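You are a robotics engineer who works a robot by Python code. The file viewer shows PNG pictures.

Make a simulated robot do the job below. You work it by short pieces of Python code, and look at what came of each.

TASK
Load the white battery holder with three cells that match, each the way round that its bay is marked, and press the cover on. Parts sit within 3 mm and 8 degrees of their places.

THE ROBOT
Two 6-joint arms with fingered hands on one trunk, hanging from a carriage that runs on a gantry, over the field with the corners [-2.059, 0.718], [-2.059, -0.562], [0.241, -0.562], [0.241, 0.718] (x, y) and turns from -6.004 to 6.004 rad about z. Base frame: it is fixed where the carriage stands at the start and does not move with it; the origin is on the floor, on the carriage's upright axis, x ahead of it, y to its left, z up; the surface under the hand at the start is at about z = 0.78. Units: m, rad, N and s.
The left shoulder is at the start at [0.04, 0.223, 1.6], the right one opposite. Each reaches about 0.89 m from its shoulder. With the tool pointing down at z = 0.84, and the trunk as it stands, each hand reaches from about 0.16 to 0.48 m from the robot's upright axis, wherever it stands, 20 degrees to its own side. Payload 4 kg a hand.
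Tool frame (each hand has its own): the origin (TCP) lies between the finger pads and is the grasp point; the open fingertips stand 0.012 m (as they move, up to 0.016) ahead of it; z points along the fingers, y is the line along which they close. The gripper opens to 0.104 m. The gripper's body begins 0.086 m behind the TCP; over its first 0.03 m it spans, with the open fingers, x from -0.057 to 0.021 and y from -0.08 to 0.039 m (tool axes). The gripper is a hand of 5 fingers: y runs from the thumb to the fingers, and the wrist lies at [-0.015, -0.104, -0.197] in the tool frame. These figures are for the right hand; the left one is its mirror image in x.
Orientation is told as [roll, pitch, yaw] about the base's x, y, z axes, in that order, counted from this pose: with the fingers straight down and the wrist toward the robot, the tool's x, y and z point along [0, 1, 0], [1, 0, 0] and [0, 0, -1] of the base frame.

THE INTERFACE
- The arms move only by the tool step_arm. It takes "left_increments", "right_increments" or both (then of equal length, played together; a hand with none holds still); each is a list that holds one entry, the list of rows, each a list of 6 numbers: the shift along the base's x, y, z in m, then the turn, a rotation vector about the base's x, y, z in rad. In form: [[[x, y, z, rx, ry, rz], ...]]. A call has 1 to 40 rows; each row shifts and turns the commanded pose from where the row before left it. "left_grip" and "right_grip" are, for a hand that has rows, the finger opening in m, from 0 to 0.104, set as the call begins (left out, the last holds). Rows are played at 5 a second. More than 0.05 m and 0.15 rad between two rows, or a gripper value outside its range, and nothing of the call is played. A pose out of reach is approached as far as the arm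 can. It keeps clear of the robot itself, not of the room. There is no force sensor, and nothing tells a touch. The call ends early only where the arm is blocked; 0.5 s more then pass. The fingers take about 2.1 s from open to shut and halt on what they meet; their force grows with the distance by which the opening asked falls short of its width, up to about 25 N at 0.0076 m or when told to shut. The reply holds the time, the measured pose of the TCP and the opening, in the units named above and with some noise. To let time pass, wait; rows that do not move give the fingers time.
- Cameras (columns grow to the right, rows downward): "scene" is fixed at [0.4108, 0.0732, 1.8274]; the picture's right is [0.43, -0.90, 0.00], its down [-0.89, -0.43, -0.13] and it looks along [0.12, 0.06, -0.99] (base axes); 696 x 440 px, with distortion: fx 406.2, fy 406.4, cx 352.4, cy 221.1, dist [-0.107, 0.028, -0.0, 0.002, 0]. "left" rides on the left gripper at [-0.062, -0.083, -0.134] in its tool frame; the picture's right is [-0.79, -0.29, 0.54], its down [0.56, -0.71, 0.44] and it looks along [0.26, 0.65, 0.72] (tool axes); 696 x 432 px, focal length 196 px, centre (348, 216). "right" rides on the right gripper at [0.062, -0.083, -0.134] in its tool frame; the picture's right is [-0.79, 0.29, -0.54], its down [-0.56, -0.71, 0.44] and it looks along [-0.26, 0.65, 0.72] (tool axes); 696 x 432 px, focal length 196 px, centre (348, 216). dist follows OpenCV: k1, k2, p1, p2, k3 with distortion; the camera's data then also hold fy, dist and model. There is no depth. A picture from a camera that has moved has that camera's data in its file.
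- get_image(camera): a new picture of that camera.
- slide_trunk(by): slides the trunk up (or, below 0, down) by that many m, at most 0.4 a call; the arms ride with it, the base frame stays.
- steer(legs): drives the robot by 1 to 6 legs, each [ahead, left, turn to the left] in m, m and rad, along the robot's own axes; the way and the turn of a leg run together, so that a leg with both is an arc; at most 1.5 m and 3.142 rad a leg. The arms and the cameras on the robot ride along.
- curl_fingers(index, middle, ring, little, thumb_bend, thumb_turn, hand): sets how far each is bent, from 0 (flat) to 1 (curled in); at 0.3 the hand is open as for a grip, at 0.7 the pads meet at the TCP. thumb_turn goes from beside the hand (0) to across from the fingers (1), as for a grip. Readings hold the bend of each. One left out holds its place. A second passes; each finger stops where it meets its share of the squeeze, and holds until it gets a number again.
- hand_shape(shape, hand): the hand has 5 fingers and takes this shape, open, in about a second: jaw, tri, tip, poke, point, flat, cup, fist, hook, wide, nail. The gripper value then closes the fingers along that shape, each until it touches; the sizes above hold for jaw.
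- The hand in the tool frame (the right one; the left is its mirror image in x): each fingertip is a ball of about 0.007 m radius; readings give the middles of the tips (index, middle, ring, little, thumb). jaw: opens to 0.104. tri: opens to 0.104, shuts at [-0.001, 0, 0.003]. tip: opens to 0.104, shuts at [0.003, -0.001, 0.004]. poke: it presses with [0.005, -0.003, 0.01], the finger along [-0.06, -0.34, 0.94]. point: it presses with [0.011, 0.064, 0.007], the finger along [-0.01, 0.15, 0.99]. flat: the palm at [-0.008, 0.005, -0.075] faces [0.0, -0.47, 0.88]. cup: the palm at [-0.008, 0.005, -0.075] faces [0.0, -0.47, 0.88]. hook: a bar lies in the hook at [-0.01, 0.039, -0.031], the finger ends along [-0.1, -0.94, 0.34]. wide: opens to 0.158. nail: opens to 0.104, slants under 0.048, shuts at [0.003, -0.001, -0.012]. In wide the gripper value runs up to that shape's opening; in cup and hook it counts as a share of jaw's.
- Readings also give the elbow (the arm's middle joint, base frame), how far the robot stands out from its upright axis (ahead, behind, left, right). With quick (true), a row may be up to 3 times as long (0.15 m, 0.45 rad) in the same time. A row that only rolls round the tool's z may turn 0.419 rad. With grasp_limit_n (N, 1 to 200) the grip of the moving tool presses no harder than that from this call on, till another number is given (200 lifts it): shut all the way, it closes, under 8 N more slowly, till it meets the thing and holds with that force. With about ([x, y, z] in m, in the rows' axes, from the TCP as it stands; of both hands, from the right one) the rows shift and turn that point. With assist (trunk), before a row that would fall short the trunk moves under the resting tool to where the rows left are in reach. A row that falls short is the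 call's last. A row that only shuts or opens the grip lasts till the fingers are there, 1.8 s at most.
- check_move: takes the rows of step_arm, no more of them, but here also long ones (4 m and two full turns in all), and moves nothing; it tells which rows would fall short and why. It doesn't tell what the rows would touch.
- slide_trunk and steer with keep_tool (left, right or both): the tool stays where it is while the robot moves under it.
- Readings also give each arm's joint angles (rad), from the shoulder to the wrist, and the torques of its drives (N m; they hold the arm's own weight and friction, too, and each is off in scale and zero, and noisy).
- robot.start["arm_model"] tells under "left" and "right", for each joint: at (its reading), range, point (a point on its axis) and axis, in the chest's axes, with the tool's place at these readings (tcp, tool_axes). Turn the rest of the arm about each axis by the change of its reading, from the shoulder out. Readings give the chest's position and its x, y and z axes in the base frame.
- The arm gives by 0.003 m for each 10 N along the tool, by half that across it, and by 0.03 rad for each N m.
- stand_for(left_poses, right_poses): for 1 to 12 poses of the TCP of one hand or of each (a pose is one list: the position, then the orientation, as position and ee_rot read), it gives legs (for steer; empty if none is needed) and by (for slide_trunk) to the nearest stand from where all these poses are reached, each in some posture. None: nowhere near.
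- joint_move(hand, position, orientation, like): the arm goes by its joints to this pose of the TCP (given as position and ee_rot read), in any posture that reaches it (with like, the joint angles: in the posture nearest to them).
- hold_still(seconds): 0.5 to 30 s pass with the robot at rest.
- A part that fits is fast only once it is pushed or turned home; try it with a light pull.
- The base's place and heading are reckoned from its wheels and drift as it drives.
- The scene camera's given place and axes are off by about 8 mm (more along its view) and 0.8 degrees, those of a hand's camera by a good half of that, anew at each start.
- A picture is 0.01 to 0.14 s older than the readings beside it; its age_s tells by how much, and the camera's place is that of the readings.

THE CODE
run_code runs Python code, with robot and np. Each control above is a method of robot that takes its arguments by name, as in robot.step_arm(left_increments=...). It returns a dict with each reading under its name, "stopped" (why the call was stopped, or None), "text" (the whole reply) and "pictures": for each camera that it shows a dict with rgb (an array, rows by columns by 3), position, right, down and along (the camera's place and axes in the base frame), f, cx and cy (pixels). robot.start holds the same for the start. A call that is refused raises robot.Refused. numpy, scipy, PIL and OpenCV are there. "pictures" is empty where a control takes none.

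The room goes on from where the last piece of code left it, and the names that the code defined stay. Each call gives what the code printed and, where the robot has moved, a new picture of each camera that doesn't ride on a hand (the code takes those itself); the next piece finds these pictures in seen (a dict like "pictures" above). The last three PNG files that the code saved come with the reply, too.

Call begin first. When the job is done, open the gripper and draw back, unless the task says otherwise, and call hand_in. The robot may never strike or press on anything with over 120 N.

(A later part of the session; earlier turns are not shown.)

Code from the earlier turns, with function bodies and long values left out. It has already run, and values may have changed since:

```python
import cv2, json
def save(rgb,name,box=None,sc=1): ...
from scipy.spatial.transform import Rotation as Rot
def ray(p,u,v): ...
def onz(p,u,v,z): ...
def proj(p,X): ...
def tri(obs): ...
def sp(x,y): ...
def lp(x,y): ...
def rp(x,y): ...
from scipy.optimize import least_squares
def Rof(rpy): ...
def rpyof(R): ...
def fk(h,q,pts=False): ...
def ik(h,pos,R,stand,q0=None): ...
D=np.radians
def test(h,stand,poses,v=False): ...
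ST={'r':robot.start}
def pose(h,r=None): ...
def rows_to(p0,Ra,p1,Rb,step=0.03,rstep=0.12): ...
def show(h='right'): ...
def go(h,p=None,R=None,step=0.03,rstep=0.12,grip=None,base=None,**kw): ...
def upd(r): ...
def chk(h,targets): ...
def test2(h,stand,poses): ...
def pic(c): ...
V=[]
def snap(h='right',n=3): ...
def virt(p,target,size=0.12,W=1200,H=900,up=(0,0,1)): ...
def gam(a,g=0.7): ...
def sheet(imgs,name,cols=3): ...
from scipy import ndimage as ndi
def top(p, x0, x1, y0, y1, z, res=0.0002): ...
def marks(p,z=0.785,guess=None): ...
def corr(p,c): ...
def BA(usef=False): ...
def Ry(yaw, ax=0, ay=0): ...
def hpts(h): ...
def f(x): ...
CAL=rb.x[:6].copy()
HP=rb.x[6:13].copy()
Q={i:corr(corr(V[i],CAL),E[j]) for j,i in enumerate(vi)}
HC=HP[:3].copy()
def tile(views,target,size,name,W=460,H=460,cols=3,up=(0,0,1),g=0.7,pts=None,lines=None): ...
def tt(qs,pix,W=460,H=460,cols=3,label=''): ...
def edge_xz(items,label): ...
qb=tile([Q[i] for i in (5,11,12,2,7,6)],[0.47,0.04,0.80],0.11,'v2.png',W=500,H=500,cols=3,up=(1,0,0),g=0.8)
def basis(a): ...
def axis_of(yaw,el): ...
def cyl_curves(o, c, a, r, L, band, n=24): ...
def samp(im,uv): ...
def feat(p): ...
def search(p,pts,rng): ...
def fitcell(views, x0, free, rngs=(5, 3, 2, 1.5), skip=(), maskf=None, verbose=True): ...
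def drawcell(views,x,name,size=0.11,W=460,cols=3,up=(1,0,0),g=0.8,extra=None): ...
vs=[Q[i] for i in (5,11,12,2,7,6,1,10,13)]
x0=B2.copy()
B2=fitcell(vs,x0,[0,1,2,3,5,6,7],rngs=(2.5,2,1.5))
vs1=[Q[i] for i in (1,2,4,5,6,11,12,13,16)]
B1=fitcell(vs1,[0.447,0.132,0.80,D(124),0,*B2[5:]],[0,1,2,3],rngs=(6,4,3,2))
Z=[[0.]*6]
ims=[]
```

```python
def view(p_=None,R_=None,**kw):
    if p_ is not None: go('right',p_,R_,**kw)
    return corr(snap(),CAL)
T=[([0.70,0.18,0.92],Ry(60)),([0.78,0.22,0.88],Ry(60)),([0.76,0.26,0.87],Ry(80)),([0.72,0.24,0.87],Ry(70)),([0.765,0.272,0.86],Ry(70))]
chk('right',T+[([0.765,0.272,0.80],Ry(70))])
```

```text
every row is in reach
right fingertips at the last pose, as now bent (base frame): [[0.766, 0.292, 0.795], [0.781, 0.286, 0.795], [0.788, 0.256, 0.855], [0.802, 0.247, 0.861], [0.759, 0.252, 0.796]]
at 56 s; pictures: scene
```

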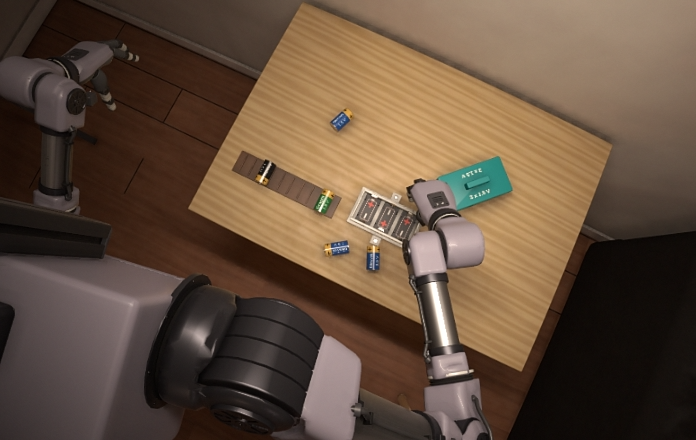

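```python
go('right',[0.70,0.18,0.92],Ry(60),grip=0.06)
vs3=[]
for p_,R_ in [([0.81,0.24,0.88],Ry(55)),([0.80,0.31,0.87],Ry(70)),([0.77,0.30,0.86],Ry(70)),([0.76,0.27,0.85],Ry(70))]:
    vs3.append(view(p_,R_));show()
B3=fitcell(vs3,[0.762,0.27,0.7985,D(-20),0,*B2[5:]],[0,1,3],rngs=(8,6,4,3,2))
drawcell(vs3,B3,'v1.png',cols=2,W=600)
```

```text
right pos [0.8107 0.2383 0.8803] rpy [ 0.1 -0.1 55.3] gap 0.0598 q [ 0.38 -0.01  0.    1.27  0.46 -1.2  -0.84] chest [0.2139, 0.3176, 1.4207]
right pos [0.7976 0.3092 0.87  ] rpy [ 0.   0.1 69.5] gap 0.0598 q [ 0.47 -0.13  0.    1.11  0.44 -1.23 -1.07] chest [0.214, 0.3176, 1.4207]
right pos [0.7707 0.3018 0.8604] rpy [-0.1  0.1 70.2] gap 0.0598 q [ 0.37 -0.13  0.    1.22  0.44 -1.25 -1.08] chest [0.214, 0.3176, 1.4207]
right pos [0.7598 0.2708 0.8496] rpy [ 0.2 -0.5 70. ] gap 0.0598 q [ 0.32 -0.06  0.    1.27  0.51 -1.27 -1.1 ] chest [0.214, 0.3176, 1.4207]
cell [0.7521 0.2679 0.7985] yaw/el [-30.3   0. ] r,L,band [15.03 57.34 16.28] mad 0.49
at 64 s; pictures: scene, v1.png
```

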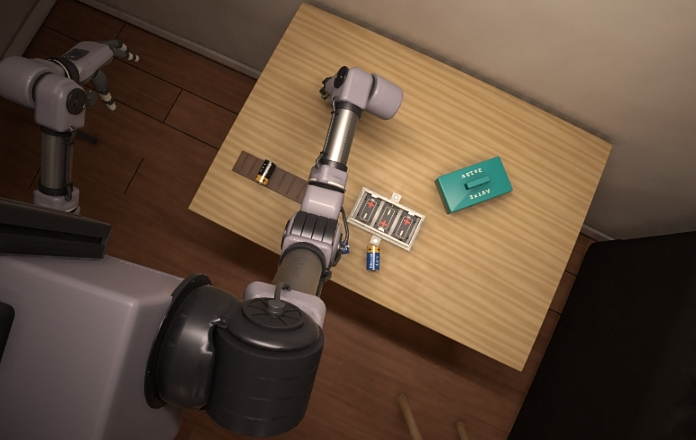

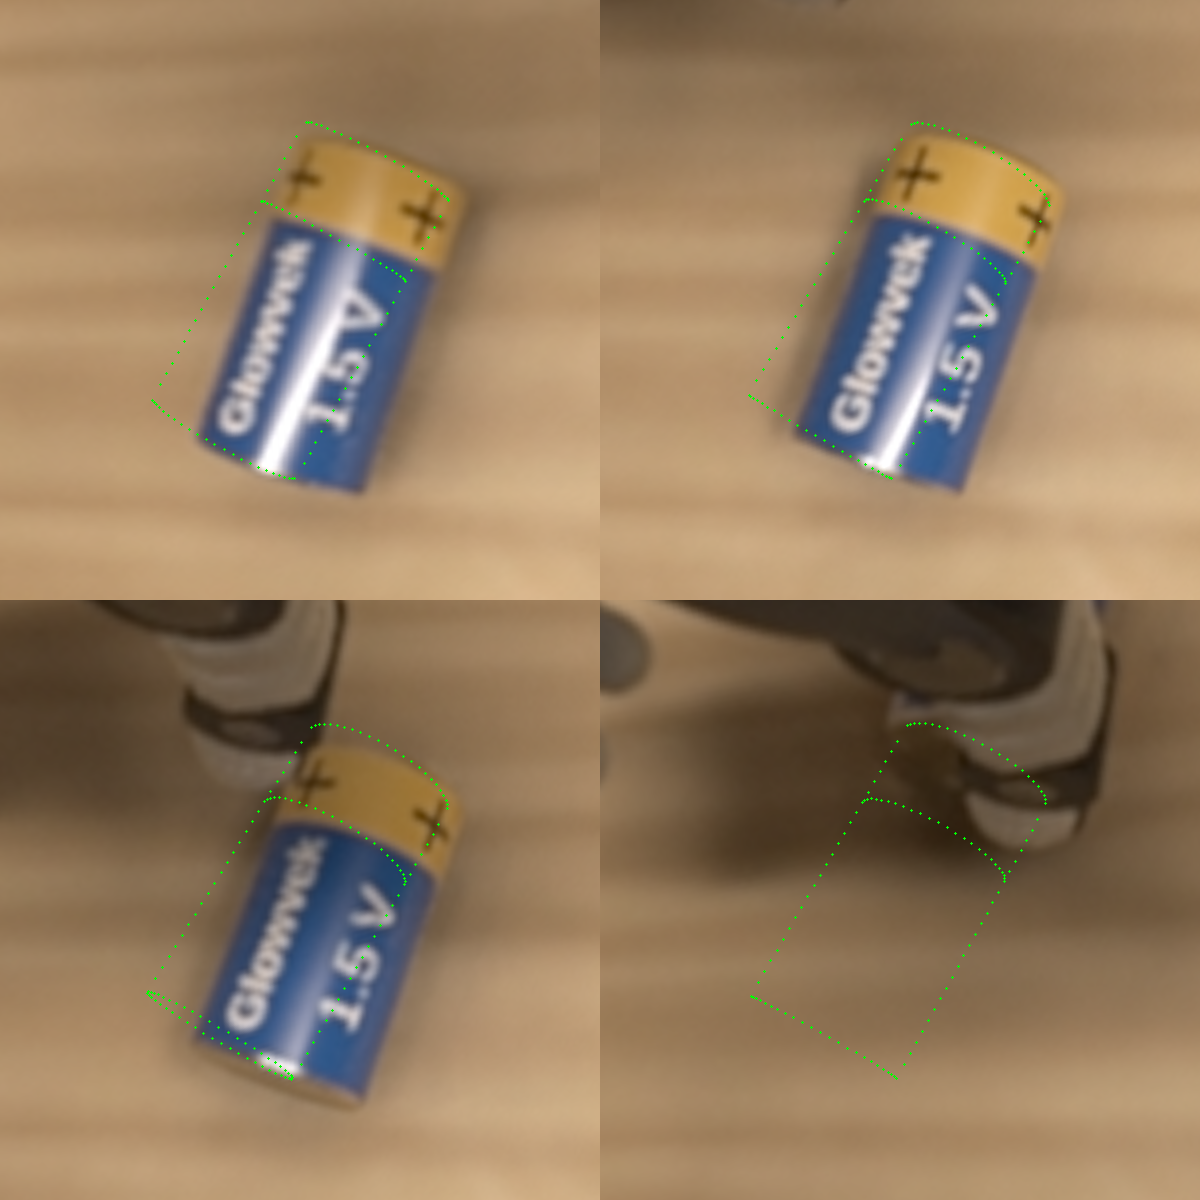

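```python
pn=pic('right')
for v in vs3+[pn]: print(v['position'],v['along'])
sheet([np.asarray(v['rgb']) for v in vs3+[pn]],'v1.png',2)
print(ST['r']['text'])
save(pic('left')['rgb'],'v2.png',None,2)
```

```text
[0.7159 0.2036 1.0163] [ 0.5786  0.3852 -0.7189]
[0.7155 0.2536 1.0078] [ 0.4645  0.516  -0.7197]
[0.6872 0.244  0.9951] [ 0.4605  0.5205 -0.7191]
[0.6765 0.2104 0.9854] [ 0.4595  0.5253 -0.7162]
[0.6729 0.2131 0.9845] [ 0.4616  0.5245 -0.7153]
clock: 64.2
left_position: [0.5504, 0.6874, 1.0208]
left_ee_rot: [0.002, -0.001, 0.189]
left_finger_gap: 0.1038
left_shape: jaw
left_bend: [0.3, 0.3, 0.3, 0.3, 0.3, 0.98]
left_fingertips: [[-0.0104, 0.0584, 0.0032], [0.0103, 0.0596, 0.0043], [0.0306, 0.0587, 0.0], [0.0556, 0.0551, -0.0185], [-0.0008, -0.0583, 0.002]]
left_joint angles: [-0.175, 0.178, 0.0, 2.292, 0.122, -1.464, 0.119]
left_joint torques: [5.15, 2.76, 0.28, 7.91, -0.87, 0.76, 0.07]
left_elbow: [0.1711, 0.5989, 1.0814]
right_position: [0.7598, 0.2708, 0.8496]
right_ee_rot: [0.003, -0.008, 1.222]
right_finger_gap: 0.0598
right_shape: tri
right_bend: [0.47, 0.47, 0.95, 0.96, 0.47, 1.0]
right_fingertips: [[0.0082, 0.037, 0.004], [-0.0098, 0.0369, 0.0038], [-0.0262, -0.0075, -0.0567], [-0.0422, -0.0098, -0.062], [0.0, -0.0371, 0.0031]]
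right_joint angles: [0.321, -0.063, 0.0, 1.272, 0.513, -1.267, -1.1]
right_joint torques: [13.5, -1.39, -0.74, 5.94, -0.13, 0.24, 0.11]
right_elbow: [0.4218, 0.1535, 1.1031]
trunk travel left (down, up): [-0.593, 0.207]
robot x, y, heading: [0.2129, 0.3175, 0.184]
stands out: [0.594, 0.094, 0.362, 0.298]
chest position: [0.214, 0.3176, 1.4207]
chest axes: [[0.9826, 0.1858, 0.0], [-0.1858, 0.9826, 0.0], [0.0, 0.0, 1.0]]
at 64 s; pictures: v1.png, v2.png
```

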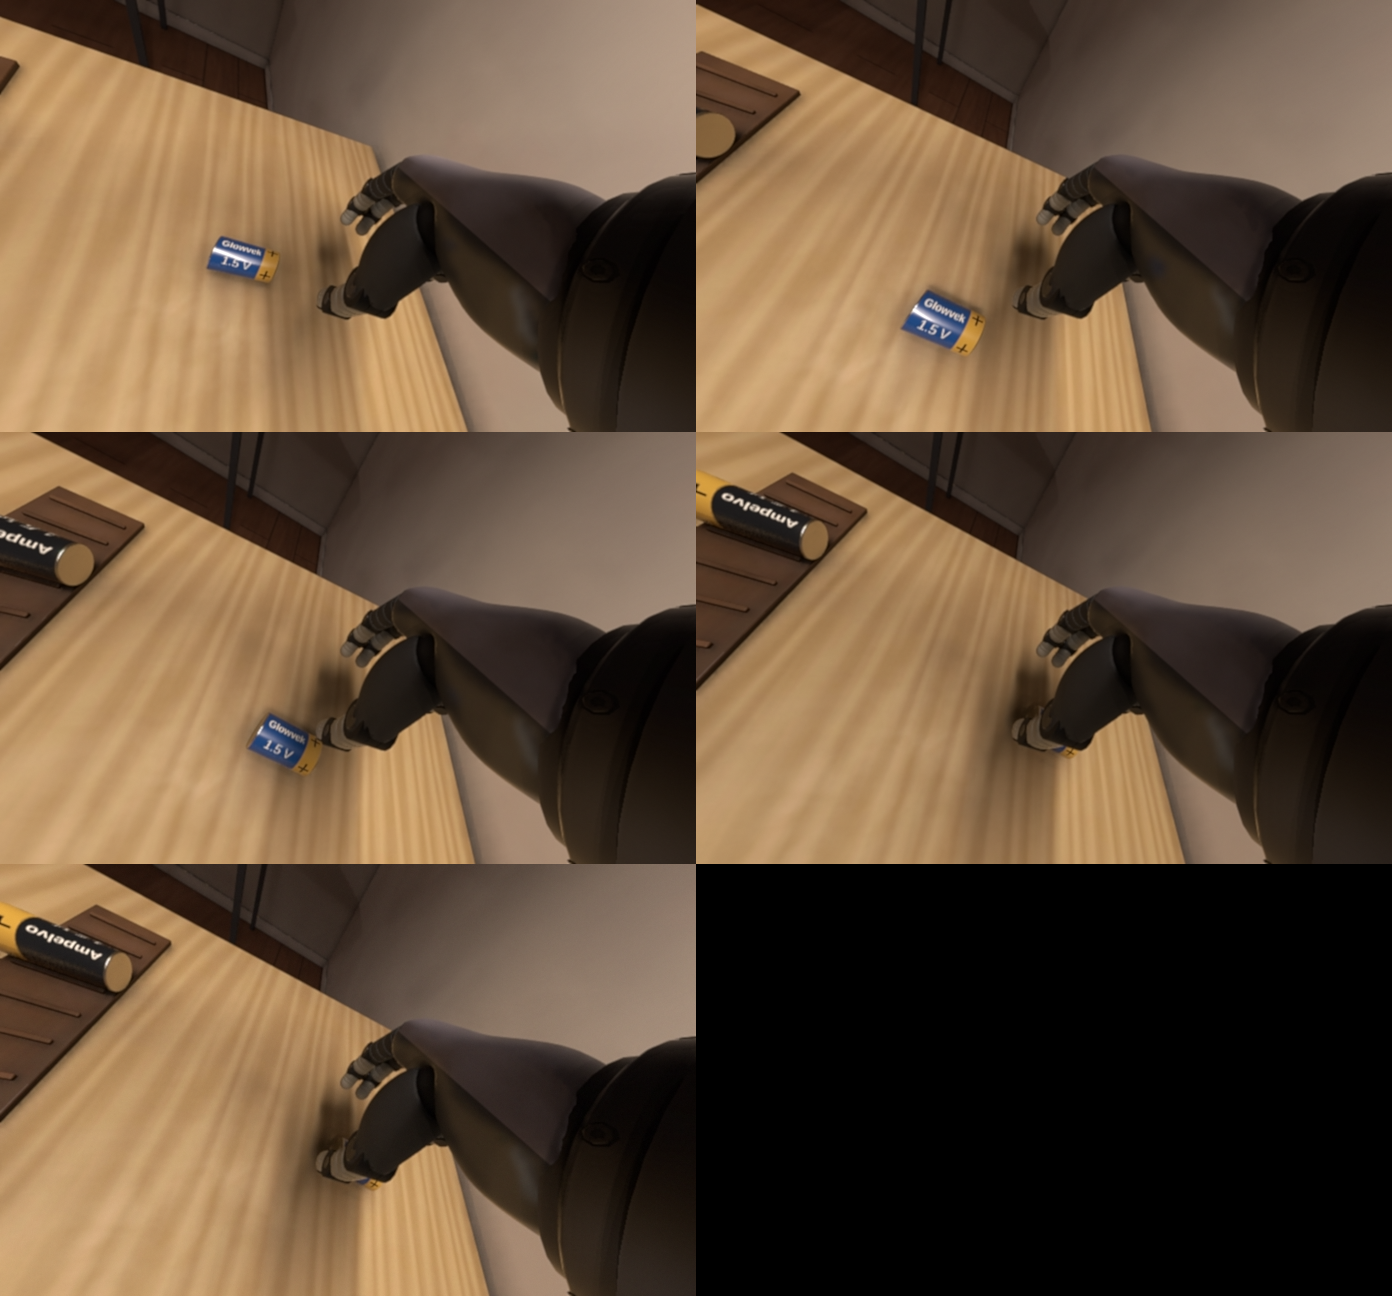

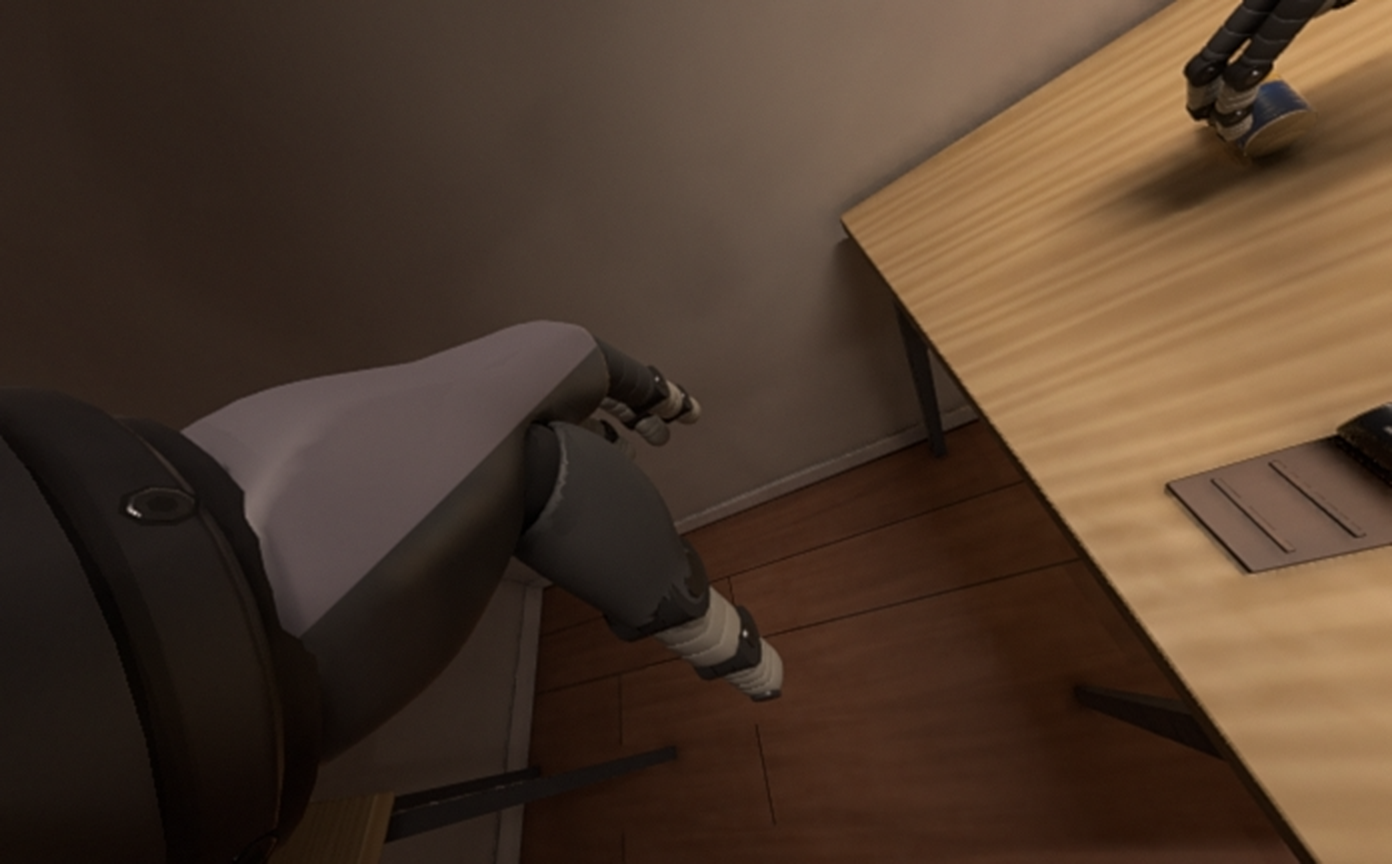

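```python
go('right',[0.76,0.27,0.90],Ry(70))
a=view([0.80,0.26,0.90],Ry(65));show()
b=view([0.83,0.25,0.89],Ry(60));show()
ims=[top(v,0.70,0.88,0.17,0.33,0.7985,0.0003)[0] for v in vs3[:3]+[a,b]]
sheet(ims,'v1.png',3)
save(b['rgb'],'v2.png',None,2)
```

```text
right pos [0.8009 0.2603 0.8995] rpy [-0.2  0.1 65. ] gap 0.0598 q [ 0.4  -0.04  0.    1.31  0.48 -1.32 -0.96] chest [0.214, 0.3176, 1.4207]
right pos [0.8294 0.2491 0.892 ] rpy [ 0.3 -0.3 60.2] gap 0.0598 q [ 0.48 -0.01  0.    1.16  0.5  -1.23 -0.93] chest [0.214, 0.3176, 1.4207]
at 68 s; pictures: scene, v1.png, v2.png
```

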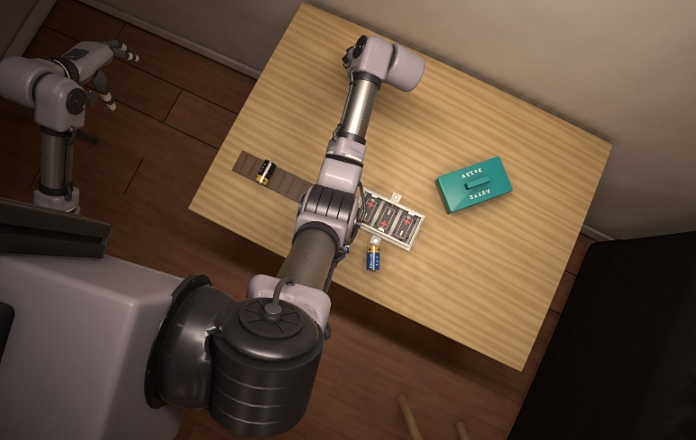

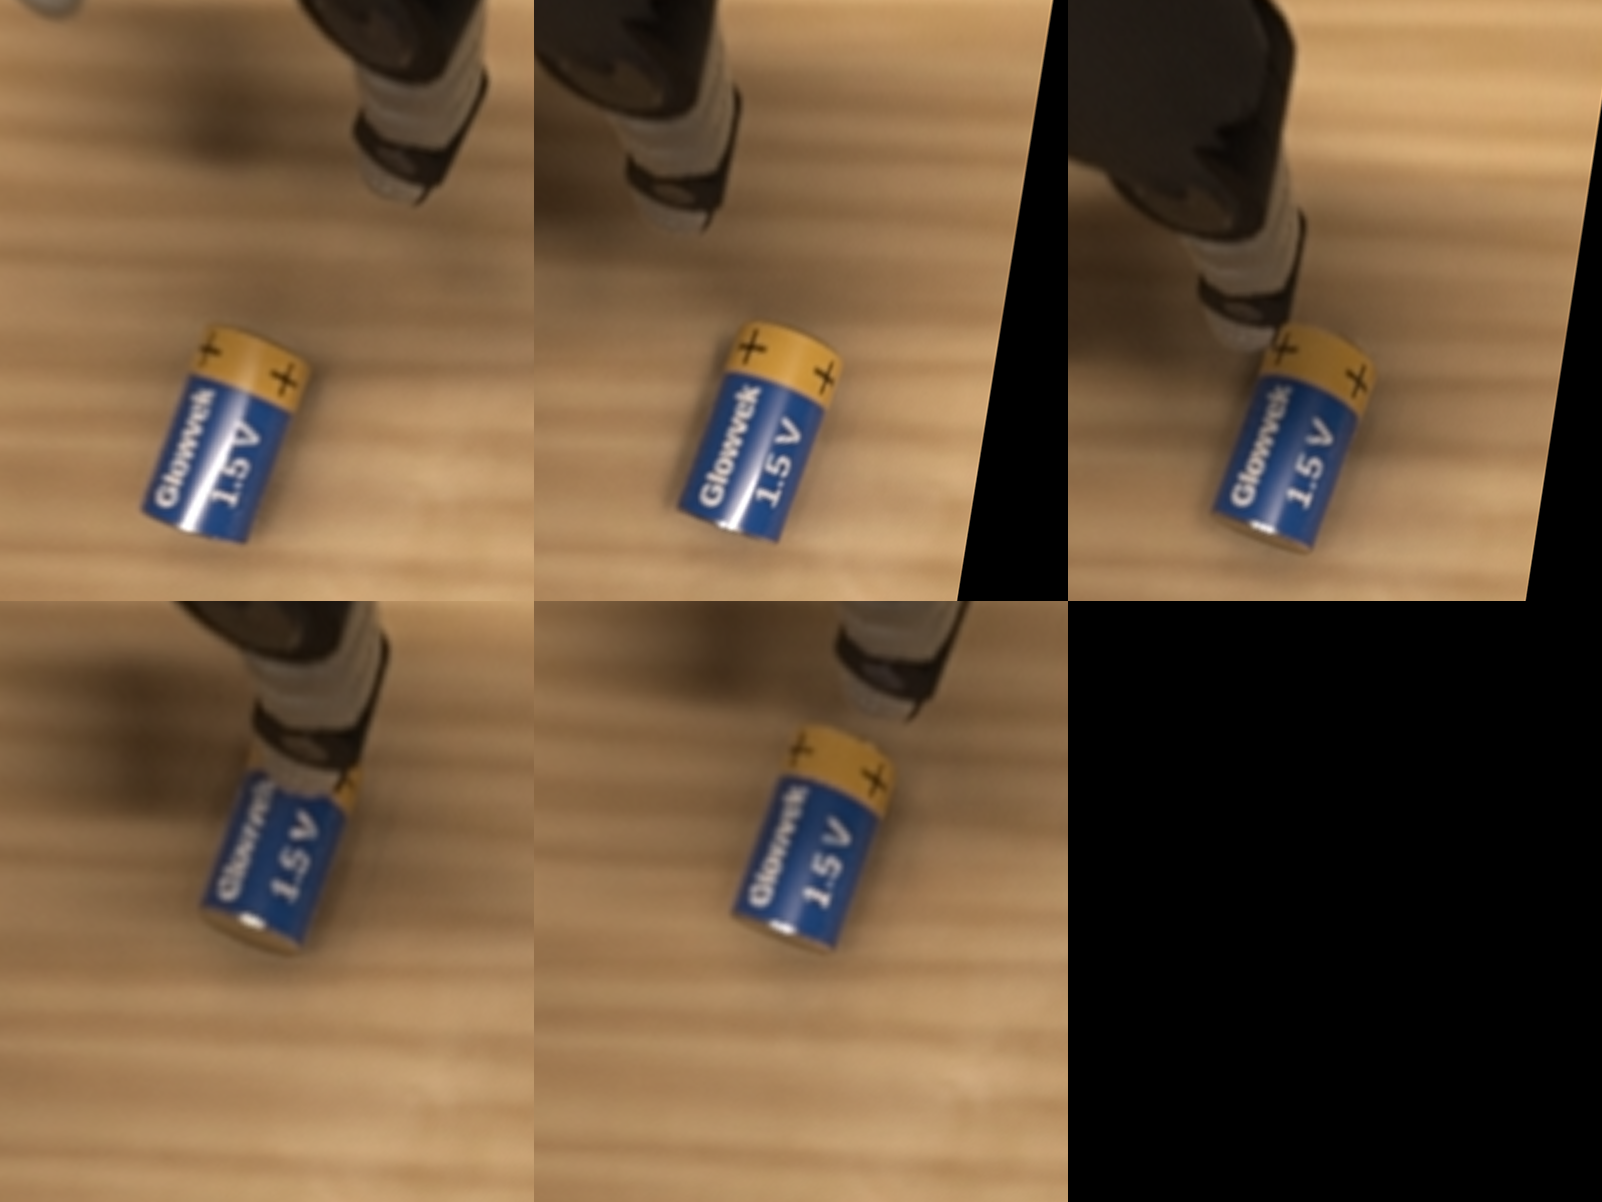

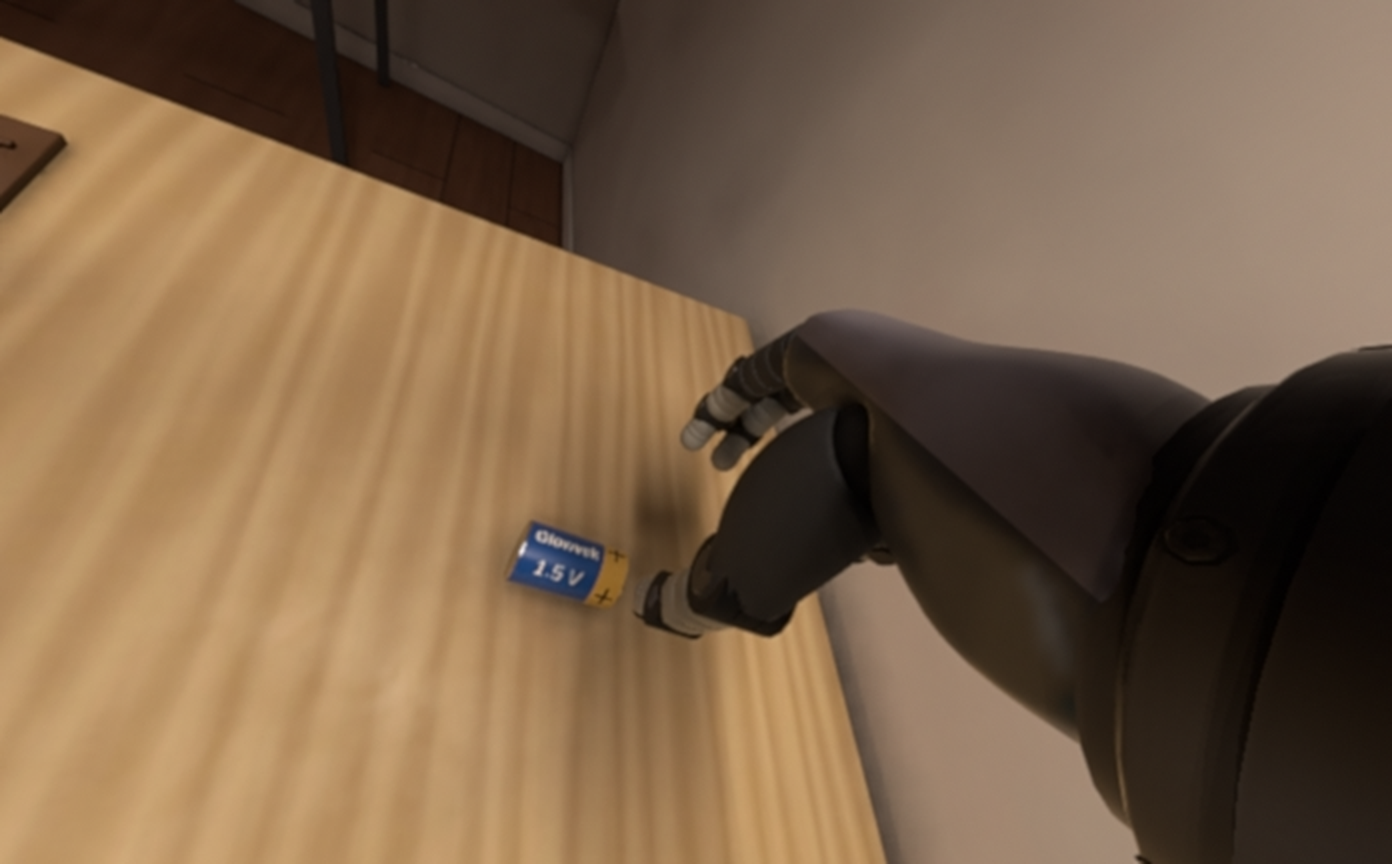

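```python
B3old=fitcell(vs3[:3],[0.749,0.262,0.7985,D(-20),0,*B2[5:]],[0,1,3],rngs=(4,3,2))
B3old2=fitcell(vs3[:3],B3old,[0,1,2,3,5,6,7],rngs=(2,2))
c=view([0.84,0.26,0.865],Ry(70));show()
B3=fitcell([b,c],[0.808,0.2466,0.7985,D(-20),0,*B2[5:]],[0,1,3],rngs=(4,3,2))
drawcell([a,b,c],B3,'v1.png',cols=3,W=500)
chk('right',[([*B3[:2],0.85],Ry(90+np.degrees(B3[3]))),([*B3[:2],0.803],Ry(90+np.degrees(B3[3])))])
print(ik('right',[*B3[:2],0.803],Ry(70),(0.214,0.3177,0.187,1.4207),q0=[0.4,0,0,1,0.5,-1.3,-1]))
```

```text
cell [0.7495 0.2619 0.7985] yaw/el [-19.7   0. ] r,L,band [15.03 57.34 16.28] mad 0.35
cell [0.7497 0.2619 0.7982] yaw/el [-19.9   0. ] r,L,band [15.29 57.53 16.54] mad 0.28
right pos [0.8401 0.2609 0.8639] rpy [-0.3  0.3 69.4] gap 0.0598 q [ 0.62 -0.01  0.    0.86  0.57 -1.16 -1.17] chest [0.214, 0.3176, 1.4207]
cell [0.8088 0.2449 0.7985] yaw/el [-19.8   0. ] r,L,band [15.03 57.34 16.28] mad 0.5
every row is in reach
right fingertips at the last pose, as now bent (base frame): [[0.813, 0.283, 0.799], [0.831, 0.277, 0.799], [0.832, 0.23, 0.858], [0.846, 0.222, 0.864], [0.797, 0.21, 0.799]]
(array([ 0.5689,  0.0111,  0.    ,  0.7355,  0.6551, -1.0443, -1.3023]), np.float64(1.1308163250989122e-13), np.float64(0.41252274283913465))
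at 69 s; pictures: scene, v1.png
```

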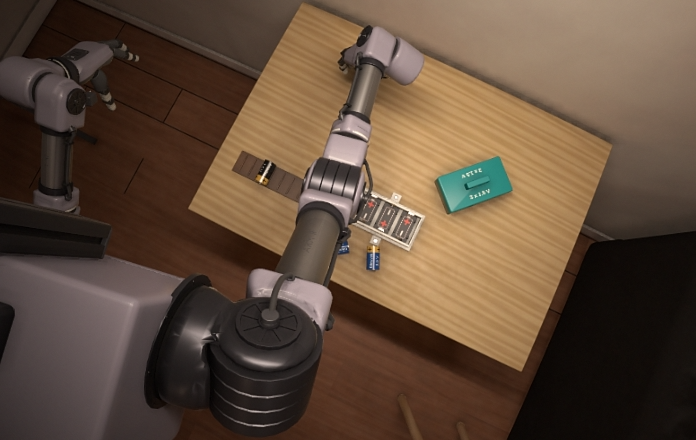

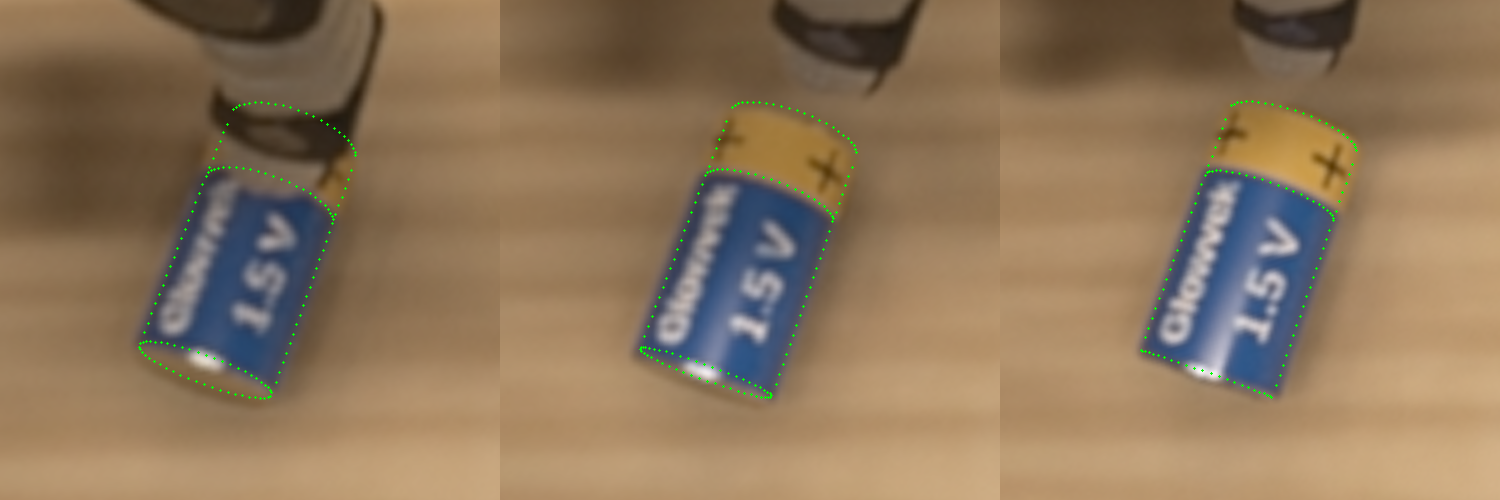

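```python
def meas(n=3):
    P=[];R=[]
    for i in range(n):
        r=upd(robot.hold_still(seconds=0.5));p,Rm=pose('right');P.append(p);R.append(Rm)
    return np.mean(P,0),Rot.from_matrix(R).mean().as_matrix(),np.std(P,0)
def err(p,R,pm,Rm): return np.round((pm-p)*1000,1),np.round(np.degrees(Rot.from_matrix(Rm@R.T).as_rotvec()),2)
Rg=Ry(90+np.degrees(B3[3]));pg=np.array([*B3[:2],0.84])
go('right',pg,Rg)
for i in range(3):
    pm,Rm,sd=meas(4);print(err(pg,Rg,pm,Rm),sd*1000)
    go('right',pg,Rg,base=(pm,Rm))
pm,Rm,sd=meas(4);print(err(pg,Rg,pm,Rm),sd*1000)
c=view();drawcell([c],B3,'v1.png',cols=1,W=600)
```

```text
(array([ 1. ,  1.3, -0.5]), array([-0.07,  0.15,  0.17])) [0.     0.05   0.0433]
(array([ 0.5, -2.7,  0.7]), array([-0.07,  0.15,  0.17])) [0.0433 0.0433 0.0433]
(array([-1.2,  1.3, -1. ]), array([0.31, 0.01, 0.06])) [0. 0. 0.]
(array([-1.9,  1.3,  0.9]), array([0.31, 0.01, 0.06])) [0.0433 0.     0.0433]
at 80 s; pictures: scene, v1.png
```

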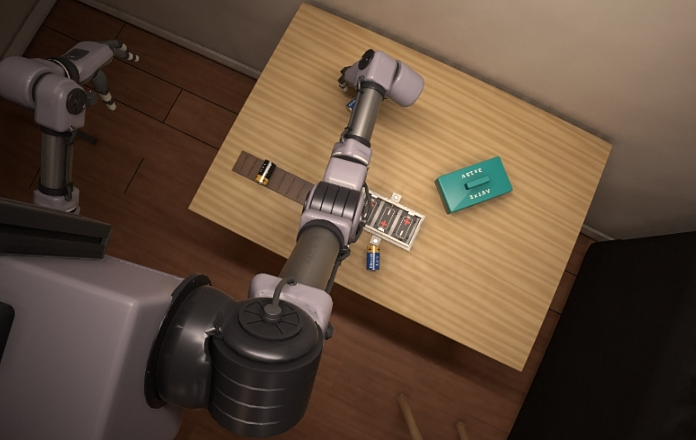

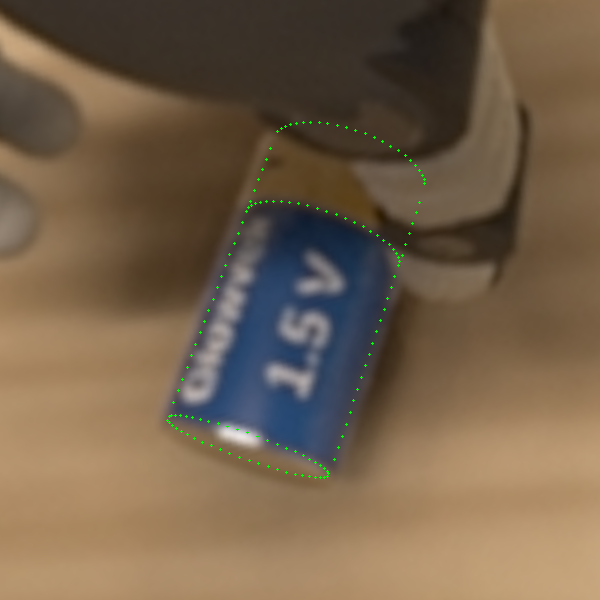

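```python
def shift_between(pa,pb,box=(0.72,0.80,0.20,0.30),z=0.782):
    # true xy motion of camera from pa to pb, by the table texture (pa's pose used for both)
    qb=dict(pa);qb['rgb']=pb['rgb']
    A=top(pa,*box,z,0.0004)[0].mean(-1).astype(np.float32);B=top(qb,*box,z,0.0004)[0].mean(-1).astype(np.float32)
    hp=lambda I:cv2.GaussianBlur(I,(0,0),1)-cv2.GaussianBlur(I,(0,0),10)
    M=np.eye(2,3,dtype=np.float32);_,M=cv2.findTransformECC(hp(A),hp(B),M,cv2.MOTION_TRANSLATION)
    return np.array([M[1,2],M[0,2]])*0.4
p0=view();r0_=pose('right')[0];f0=fk('right',ST['r']['right_joint angles'])[0];cum=np.zeros(3)
Rc=Rot.from_euler('z',0.187).as_matrix()
for d in [(0,0,0),(0.1,0,0),(-0.1,0,0),(1,0,0),(1,0,0),(-1,0,0),(-1,0,0),(0,1,0),(0,1,0),(0,-1,0),(0,-1,0),(0,0,0)]:
    upd(robot.step_arm(right_increments=[[[*(np.array(d)/1000),0,0,0]]]));cum+=d
    p1=view()
    print(cum,'read',np.round((pose('right')[0]-r0_)*1000,1),'cam',np.round((p1['position']-p0['position'])*1000,1),'fk',np.round(Rc@(fk('right',ST['r']['right_joint angles'])[0]-f0)*1000,1),'img',np.round(shift_between(p0,p1,(0.76,0.815,0.215,0.275),0.80),2))
```

```text
[0. 0. 0.] read [ 0.   0.  -0.1] cam [-0. -0.  0.] fk [0. 0. 0.] img [-0.   -0.01]
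[0.1 0.  0. ] read [ 2.3  0.7 -1.9] cam [-0.1  1.   0.6] fk [1.8 0.1 0.4] img [1.   0.52]
[0. 0. 0.] read [ 2.2  0.7 -2. ] cam [-0.1  1.   0.5] fk [1.8 0.1 0.4] img [0.87 0.48]
[1. 0. 0.] read [ 4.5 -0.4 -1.5] cam [ 1.8 -0.   1.2] fk [ 3.1 -1.1  0.3] img [ 2.36 -0.02]
[2. 0. 0.] read [ 5.3  0.  -1.5] cam [ 2.5 -0.1 -0.1] fk [3.9 0.5 0.7] img [3.28 0.48]
[1. 0. 0.] read [ 4.4 -0.4 -1.6] cam [ 3.  -0.4  0.6] fk [ 3.1 -1.1  0.3] img [2.31 0.02]
[0. 0. 0.] read [ 1.9 -0.7 -0.9] cam [ 2.1 -0.4 -0.6] fk [ 2.4 -1.1  0.4] img [ 1.3  -0.56]
[0. 1. 0.] read [ 2.3 -0.7 -1.4] cam [1.8 0.6 0.3] fk [1.8 0.1 0.4] img [0.83 0.43]
[0. 2. 0.] read [ 2.5  2.  -0.5] cam [1.6 2.2 0.9] fk [2.4 0.5 0.3] img [1.39 1.87]
[0. 1. 0.] read [ 1.1  0.9 -1.6] cam [0.6 0.9 0.3] fk [1.8 0.1 0.4] img [0.81 0.47]
[0. 0. 0.] read [ 1.2  0.9 -1.5] cam [0.6 0.9 0.4] fk [1.8 0.1 0.4] img [0.91 0.48]
[0. 0. 0.] read [ 1.2  0.9 -1.6] cam [0.6 0.9 0.3] fk [1.8 0.1 0.4] img [0.85 0.51]
at 91 s; pictures: scene
```

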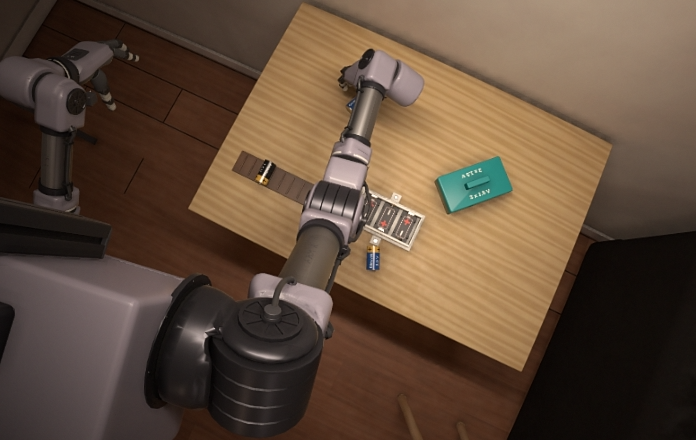

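```python
C={'p':pg+np.array([0.4,1.1,-0.5])/1000,'R':pose('right')[1]};RES=[]
def mv(p=None,R=None,step=0.03,rstep=0.12,grip=None,log=True,quiet=False,**kw):
    p=C['p'] if p is None else np.array(p,float);R=C['R'] if R is None else R
    rows=rows_to(C['p'],C['R'],p,R,step,rstep)
    for i in range(0,len(rows),40):
        a={'right_increments':[rows[i:i+40]]}
        if grip is not None:a['right_grip']=grip
        r=upd(robot.step_arm(**a,**kw))
        if r['stopped'] or 'out of reach' in r['text']:
            C['p'],C['R']=pose('right');RES.clear();show();raise RuntimeError(r['text'])
    C['p'],C['R']=p.copy(),R.copy()
    e=err(p,R,*pose('right'))
    if log: RES.append(np.r_[e[0],e[1]])
    if not quiet: print('at',np.round(p,4),'err mm',e[0],'deg',e[1],'gap',r['right_finger_gap'])
    return r
def recentre():
    m=np.mean(RES,0);print('recentre',len(RES),m,np.std(RES,0));C['p']=C['p']+m[:3]/1000;C['R']=Rot.from_rotvec(D(m[3:])).as_matrix()@C['R'];RES.clear()
def tips(): print(np.round(np.array(ST['r']['right_fingertips'])[[0,1,4]]*1000,1).tolist(),ST['r']['right_bend'])
GZ=0.0055 # cell axis ahead of the TCP
for z in (0.83,0.82,0.812,0.7985+GZ): mv([*B3[:2],z],Rg,step=0.01,grip=0.06)
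c=view();drawcell([c],B3,'v1.png',cols=1,W=700);save(pic('left')['rgb'],'v2.png',(500,0,696,130),5)
```

```text
at [0.8088 0.2449 0.83  ] err mm [-0.2 -1.5  2. ] deg [-0.04 -0.29 -0.17] gap 0.0598
at [0.8088 0.2449 0.82  ] err mm [-0.3 -0.9 -0.5] deg [-0.02 -0.24 -0.06] gap 0.0598
at [0.8088 0.2449 0.812 ] err mm [-0.  -0.6  1.1] deg [-0.06 -0.34 -0.06] gap 0.0598
at [0.8088 0.2449 0.804 ] err mm [ 0.1 -0.8  1.2] deg [-0.06 -0.34 -0.06] gap 0.0598
at 94 s; pictures: scene, v1.png, v2.png
```

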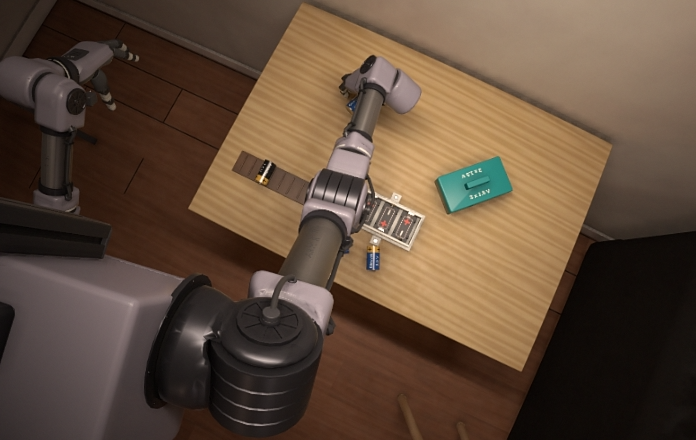

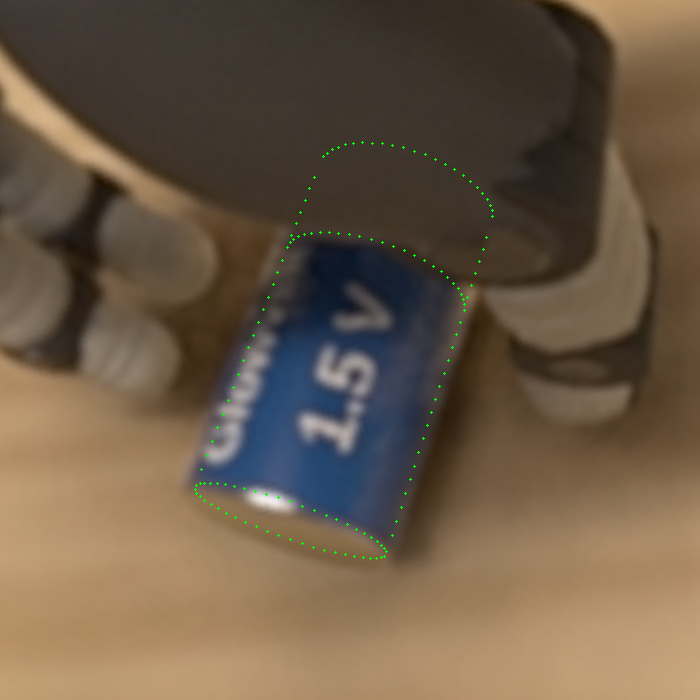

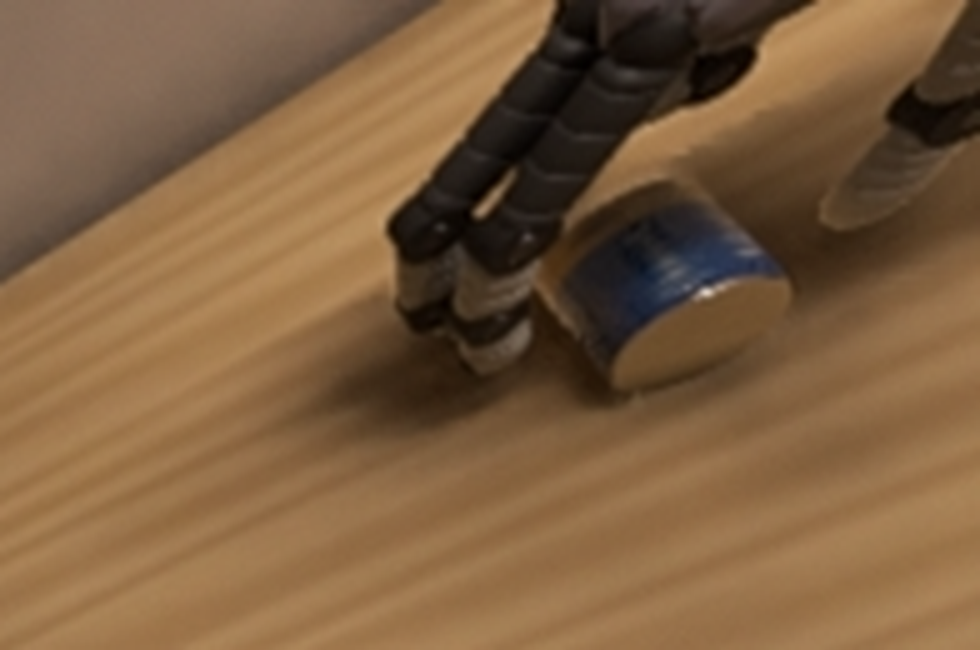

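```python
recentre()
mv([*B3[:2],0.7985+GZ-0.0005],Rg)
mv(grip=0.042);tips()
mv(grip=0.0,grasp_limit_n=15);tips()
c1=view()
mv(C['p']+[0,0,0.02],step=0.005);tips()
c2=view()
x2=B3.copy();x2[2]+=0.02
drawcell([c1],B3,'v1.png',cols=1,W=600);drawcell([c2],x2,'v3.png',cols=1,W=600);save(pic('left')['rgb'],'v2.png',(500,0,696,130),5)
```

```text
recentre 4 [-0.1    -0.95    0.95   -0.045  -0.3025 -0.0875] [0.1581 0.3354 0.9069 0.0166 0.0415 0.0476]
at [0.8088 0.2449 0.8035] err mm [ 0.8 -0.1  0.2] deg [-0.52  0.25  0.12] gap 0.0598
at [0.8088 0.2449 0.8035] err mm [ 0.5 -0.1  0.2] deg [-0.52  0.25  0.12] gap 0.0421
[[7.9, 27.6, 3.4], [-9.5, 27.9, 3.2], [-0.8, -29.1, 3.9]] [0.54, 0.54, 0.95, 0.96, 0.54, 1.0]
at [0.8088 0.2449 0.8035] err mm [0.7 0.2 0.4] deg [-0.52  0.25  0.12] gap 0.0287
[[7.1, 19.5, 4.2], [-10.0, 21.3, 4.3], [0.1, -24.5, 2.5]] [0.59, 0.59, 0.95, 0.96, 0.58, 1.0]
at [0.8088 0.2449 0.8235] err mm [ 0.4  0.4 -0.2] deg [-0.54  0.19  0.12] gap 0.0267
[[6.8, 20.2, 3.1], [-10.3, 19.5, 4.1], [0.5, -21.8, 3.0]] [0.61, 0.6, 1.0, 1.0, 0.59, 1.0]
at 100 s; pictures: scene, v1.png, v3.png, v2.png
```

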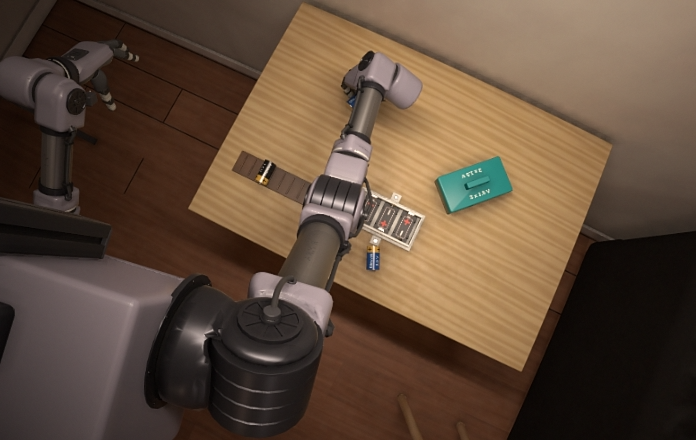

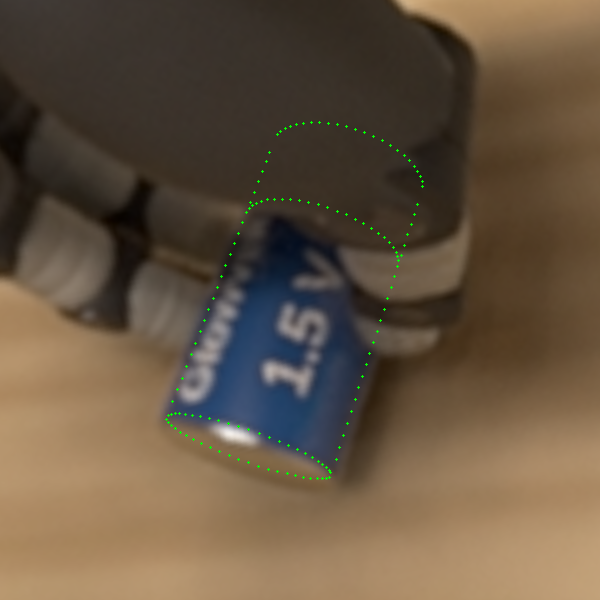

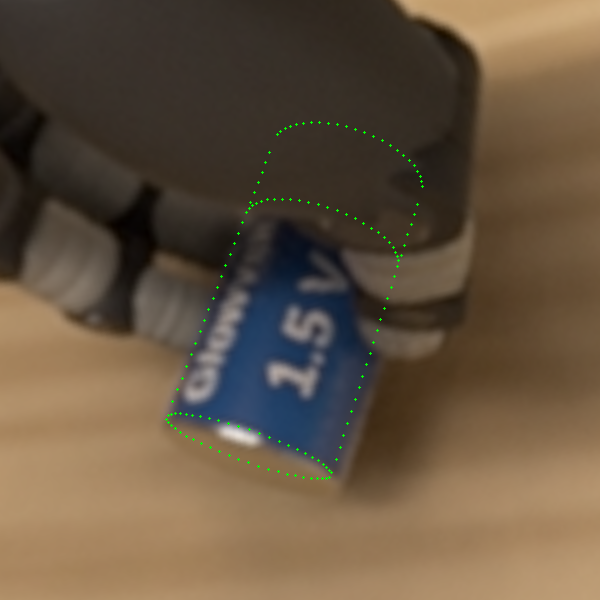

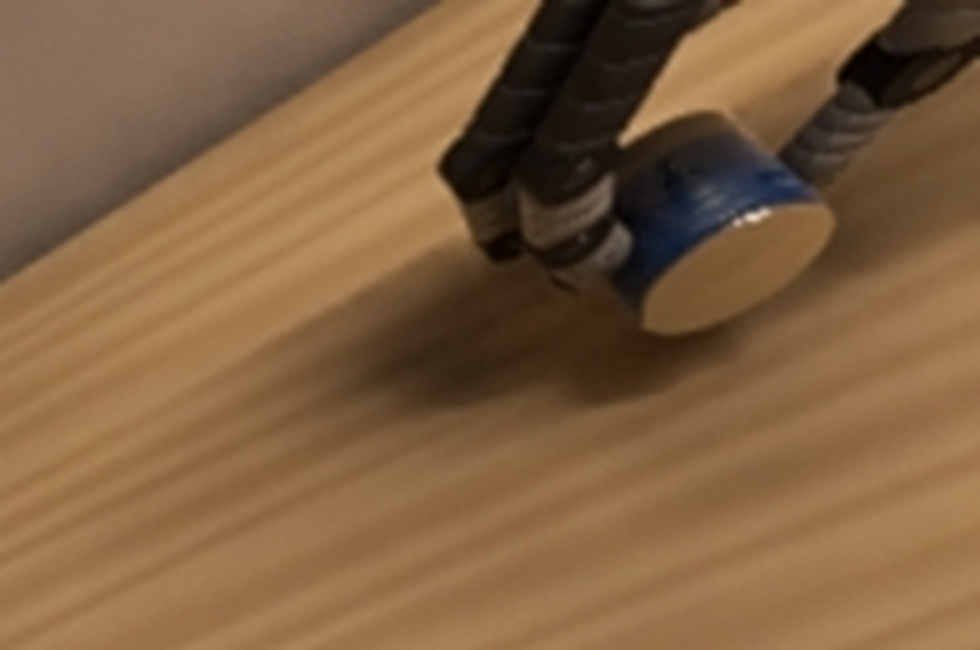

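```python
vv=[v for v in V if 'tR' in v]
MP=np.mean([v['tR'].T@(v['position']-v['tp']) for v in vv],0)
MR=Rot.from_matrix([v['tR'].T@np.c_[v['right'],v['down'],v['along']] for v in vv]).mean().as_matrix()
print(MP,MR.T)
def camat(p,tp,tR):
    q={k:p[k] for k in ('rgb','f','cx','cy')};q['position']=np.array(tp)+tR@MP;q['right'],q['down'],q['along']=(tR@MR).T
    return corr(q,CAL)
R90=Ry(90)
def inhand(p,x0,free=(0,1,3),name='v1.png',rngs=(3,2,1.5),near='minus'):
    q=camat(p,[0,0,0],R90)
    def mask(p_,e,pts): return pts[:,0]<-0.012
    x=fitcell([q],x0,free,rngs=rngs,skip=(('band','plus') if near=='minus' else ('minus',)),maskf=mask)
    return x,q
xh0=np.array([0,0,-0.005,0,0,*B2[5:]])
xa,qa_=inhand(c1,xh0);xb,qb_=inhand(c2,xh0)
mv([0.75,0.21,0.87],Ry(75),step=0.02);tips()
HY=HP[3]
def bay(k): return HC+Rot.from_euler('z',HY).apply([0,{'L':0.05,'M':0,'R':-0.05}[k],0])
mv([*bay('L')[:2],0.87],Ry(90+np.degrees(HY)),step=0.02);tips()
c3=view();xc,qc_=inhand(c3,xh0)
drawcell([qa_,qb_,qc_],xc,'v1.png',size=0.09,W=500)
save(c3['rgb'],'v2.png',None,2)
```

```text
[ 0.0615 -0.0821 -0.1348] [[-0.7888  0.288  -0.543 ]
 [-0.558  -0.7061  0.4361]
 [-0.2578  0.6469  0.7176]]
cell [-0.0002  0.0003 -0.005 ] yaw/el [2. 0.] r,L,band [15.03 57.34 16.28] mad 0.34
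cell [ 0.0001 -0.0001 -0.005 ] yaw/el [0.8 0. ] r,L,band [15.03 57.34 16.28] mad 0.2
at [0.75 0.21 0.87] err mm [ 0.6  1.1 -0.7] deg [-0.16 -0.14 -0.23] gap 0.0267
[[6.8, 20.2, 3.1], [-10.3, 19.5, 4.1], [0.5, -21.8, 3.0]] [0.61, 0.6, 1.0, 1.0, 0.59, 1.0]
at [0.5652 0.0984 0.87  ] err mm [1.3 1.4 1.3] deg [-0.06 -0.06 -0.19] gap 0.0267
[[7.1, 20.2, 4.1], [-10.0, 19.7, 4.4], [0.5, -21.8, 3.0]] [0.6, 0.61, 1.0, 1.0, 0.6, 1.0]
cell [-0.0003 -0.0002 -0.005 ] yaw/el [1.1 0. ] r,L,band [15.03 57.34 16.28] mad 0.21
at 104 s; pictures: scene, v1.png, v2.png
```

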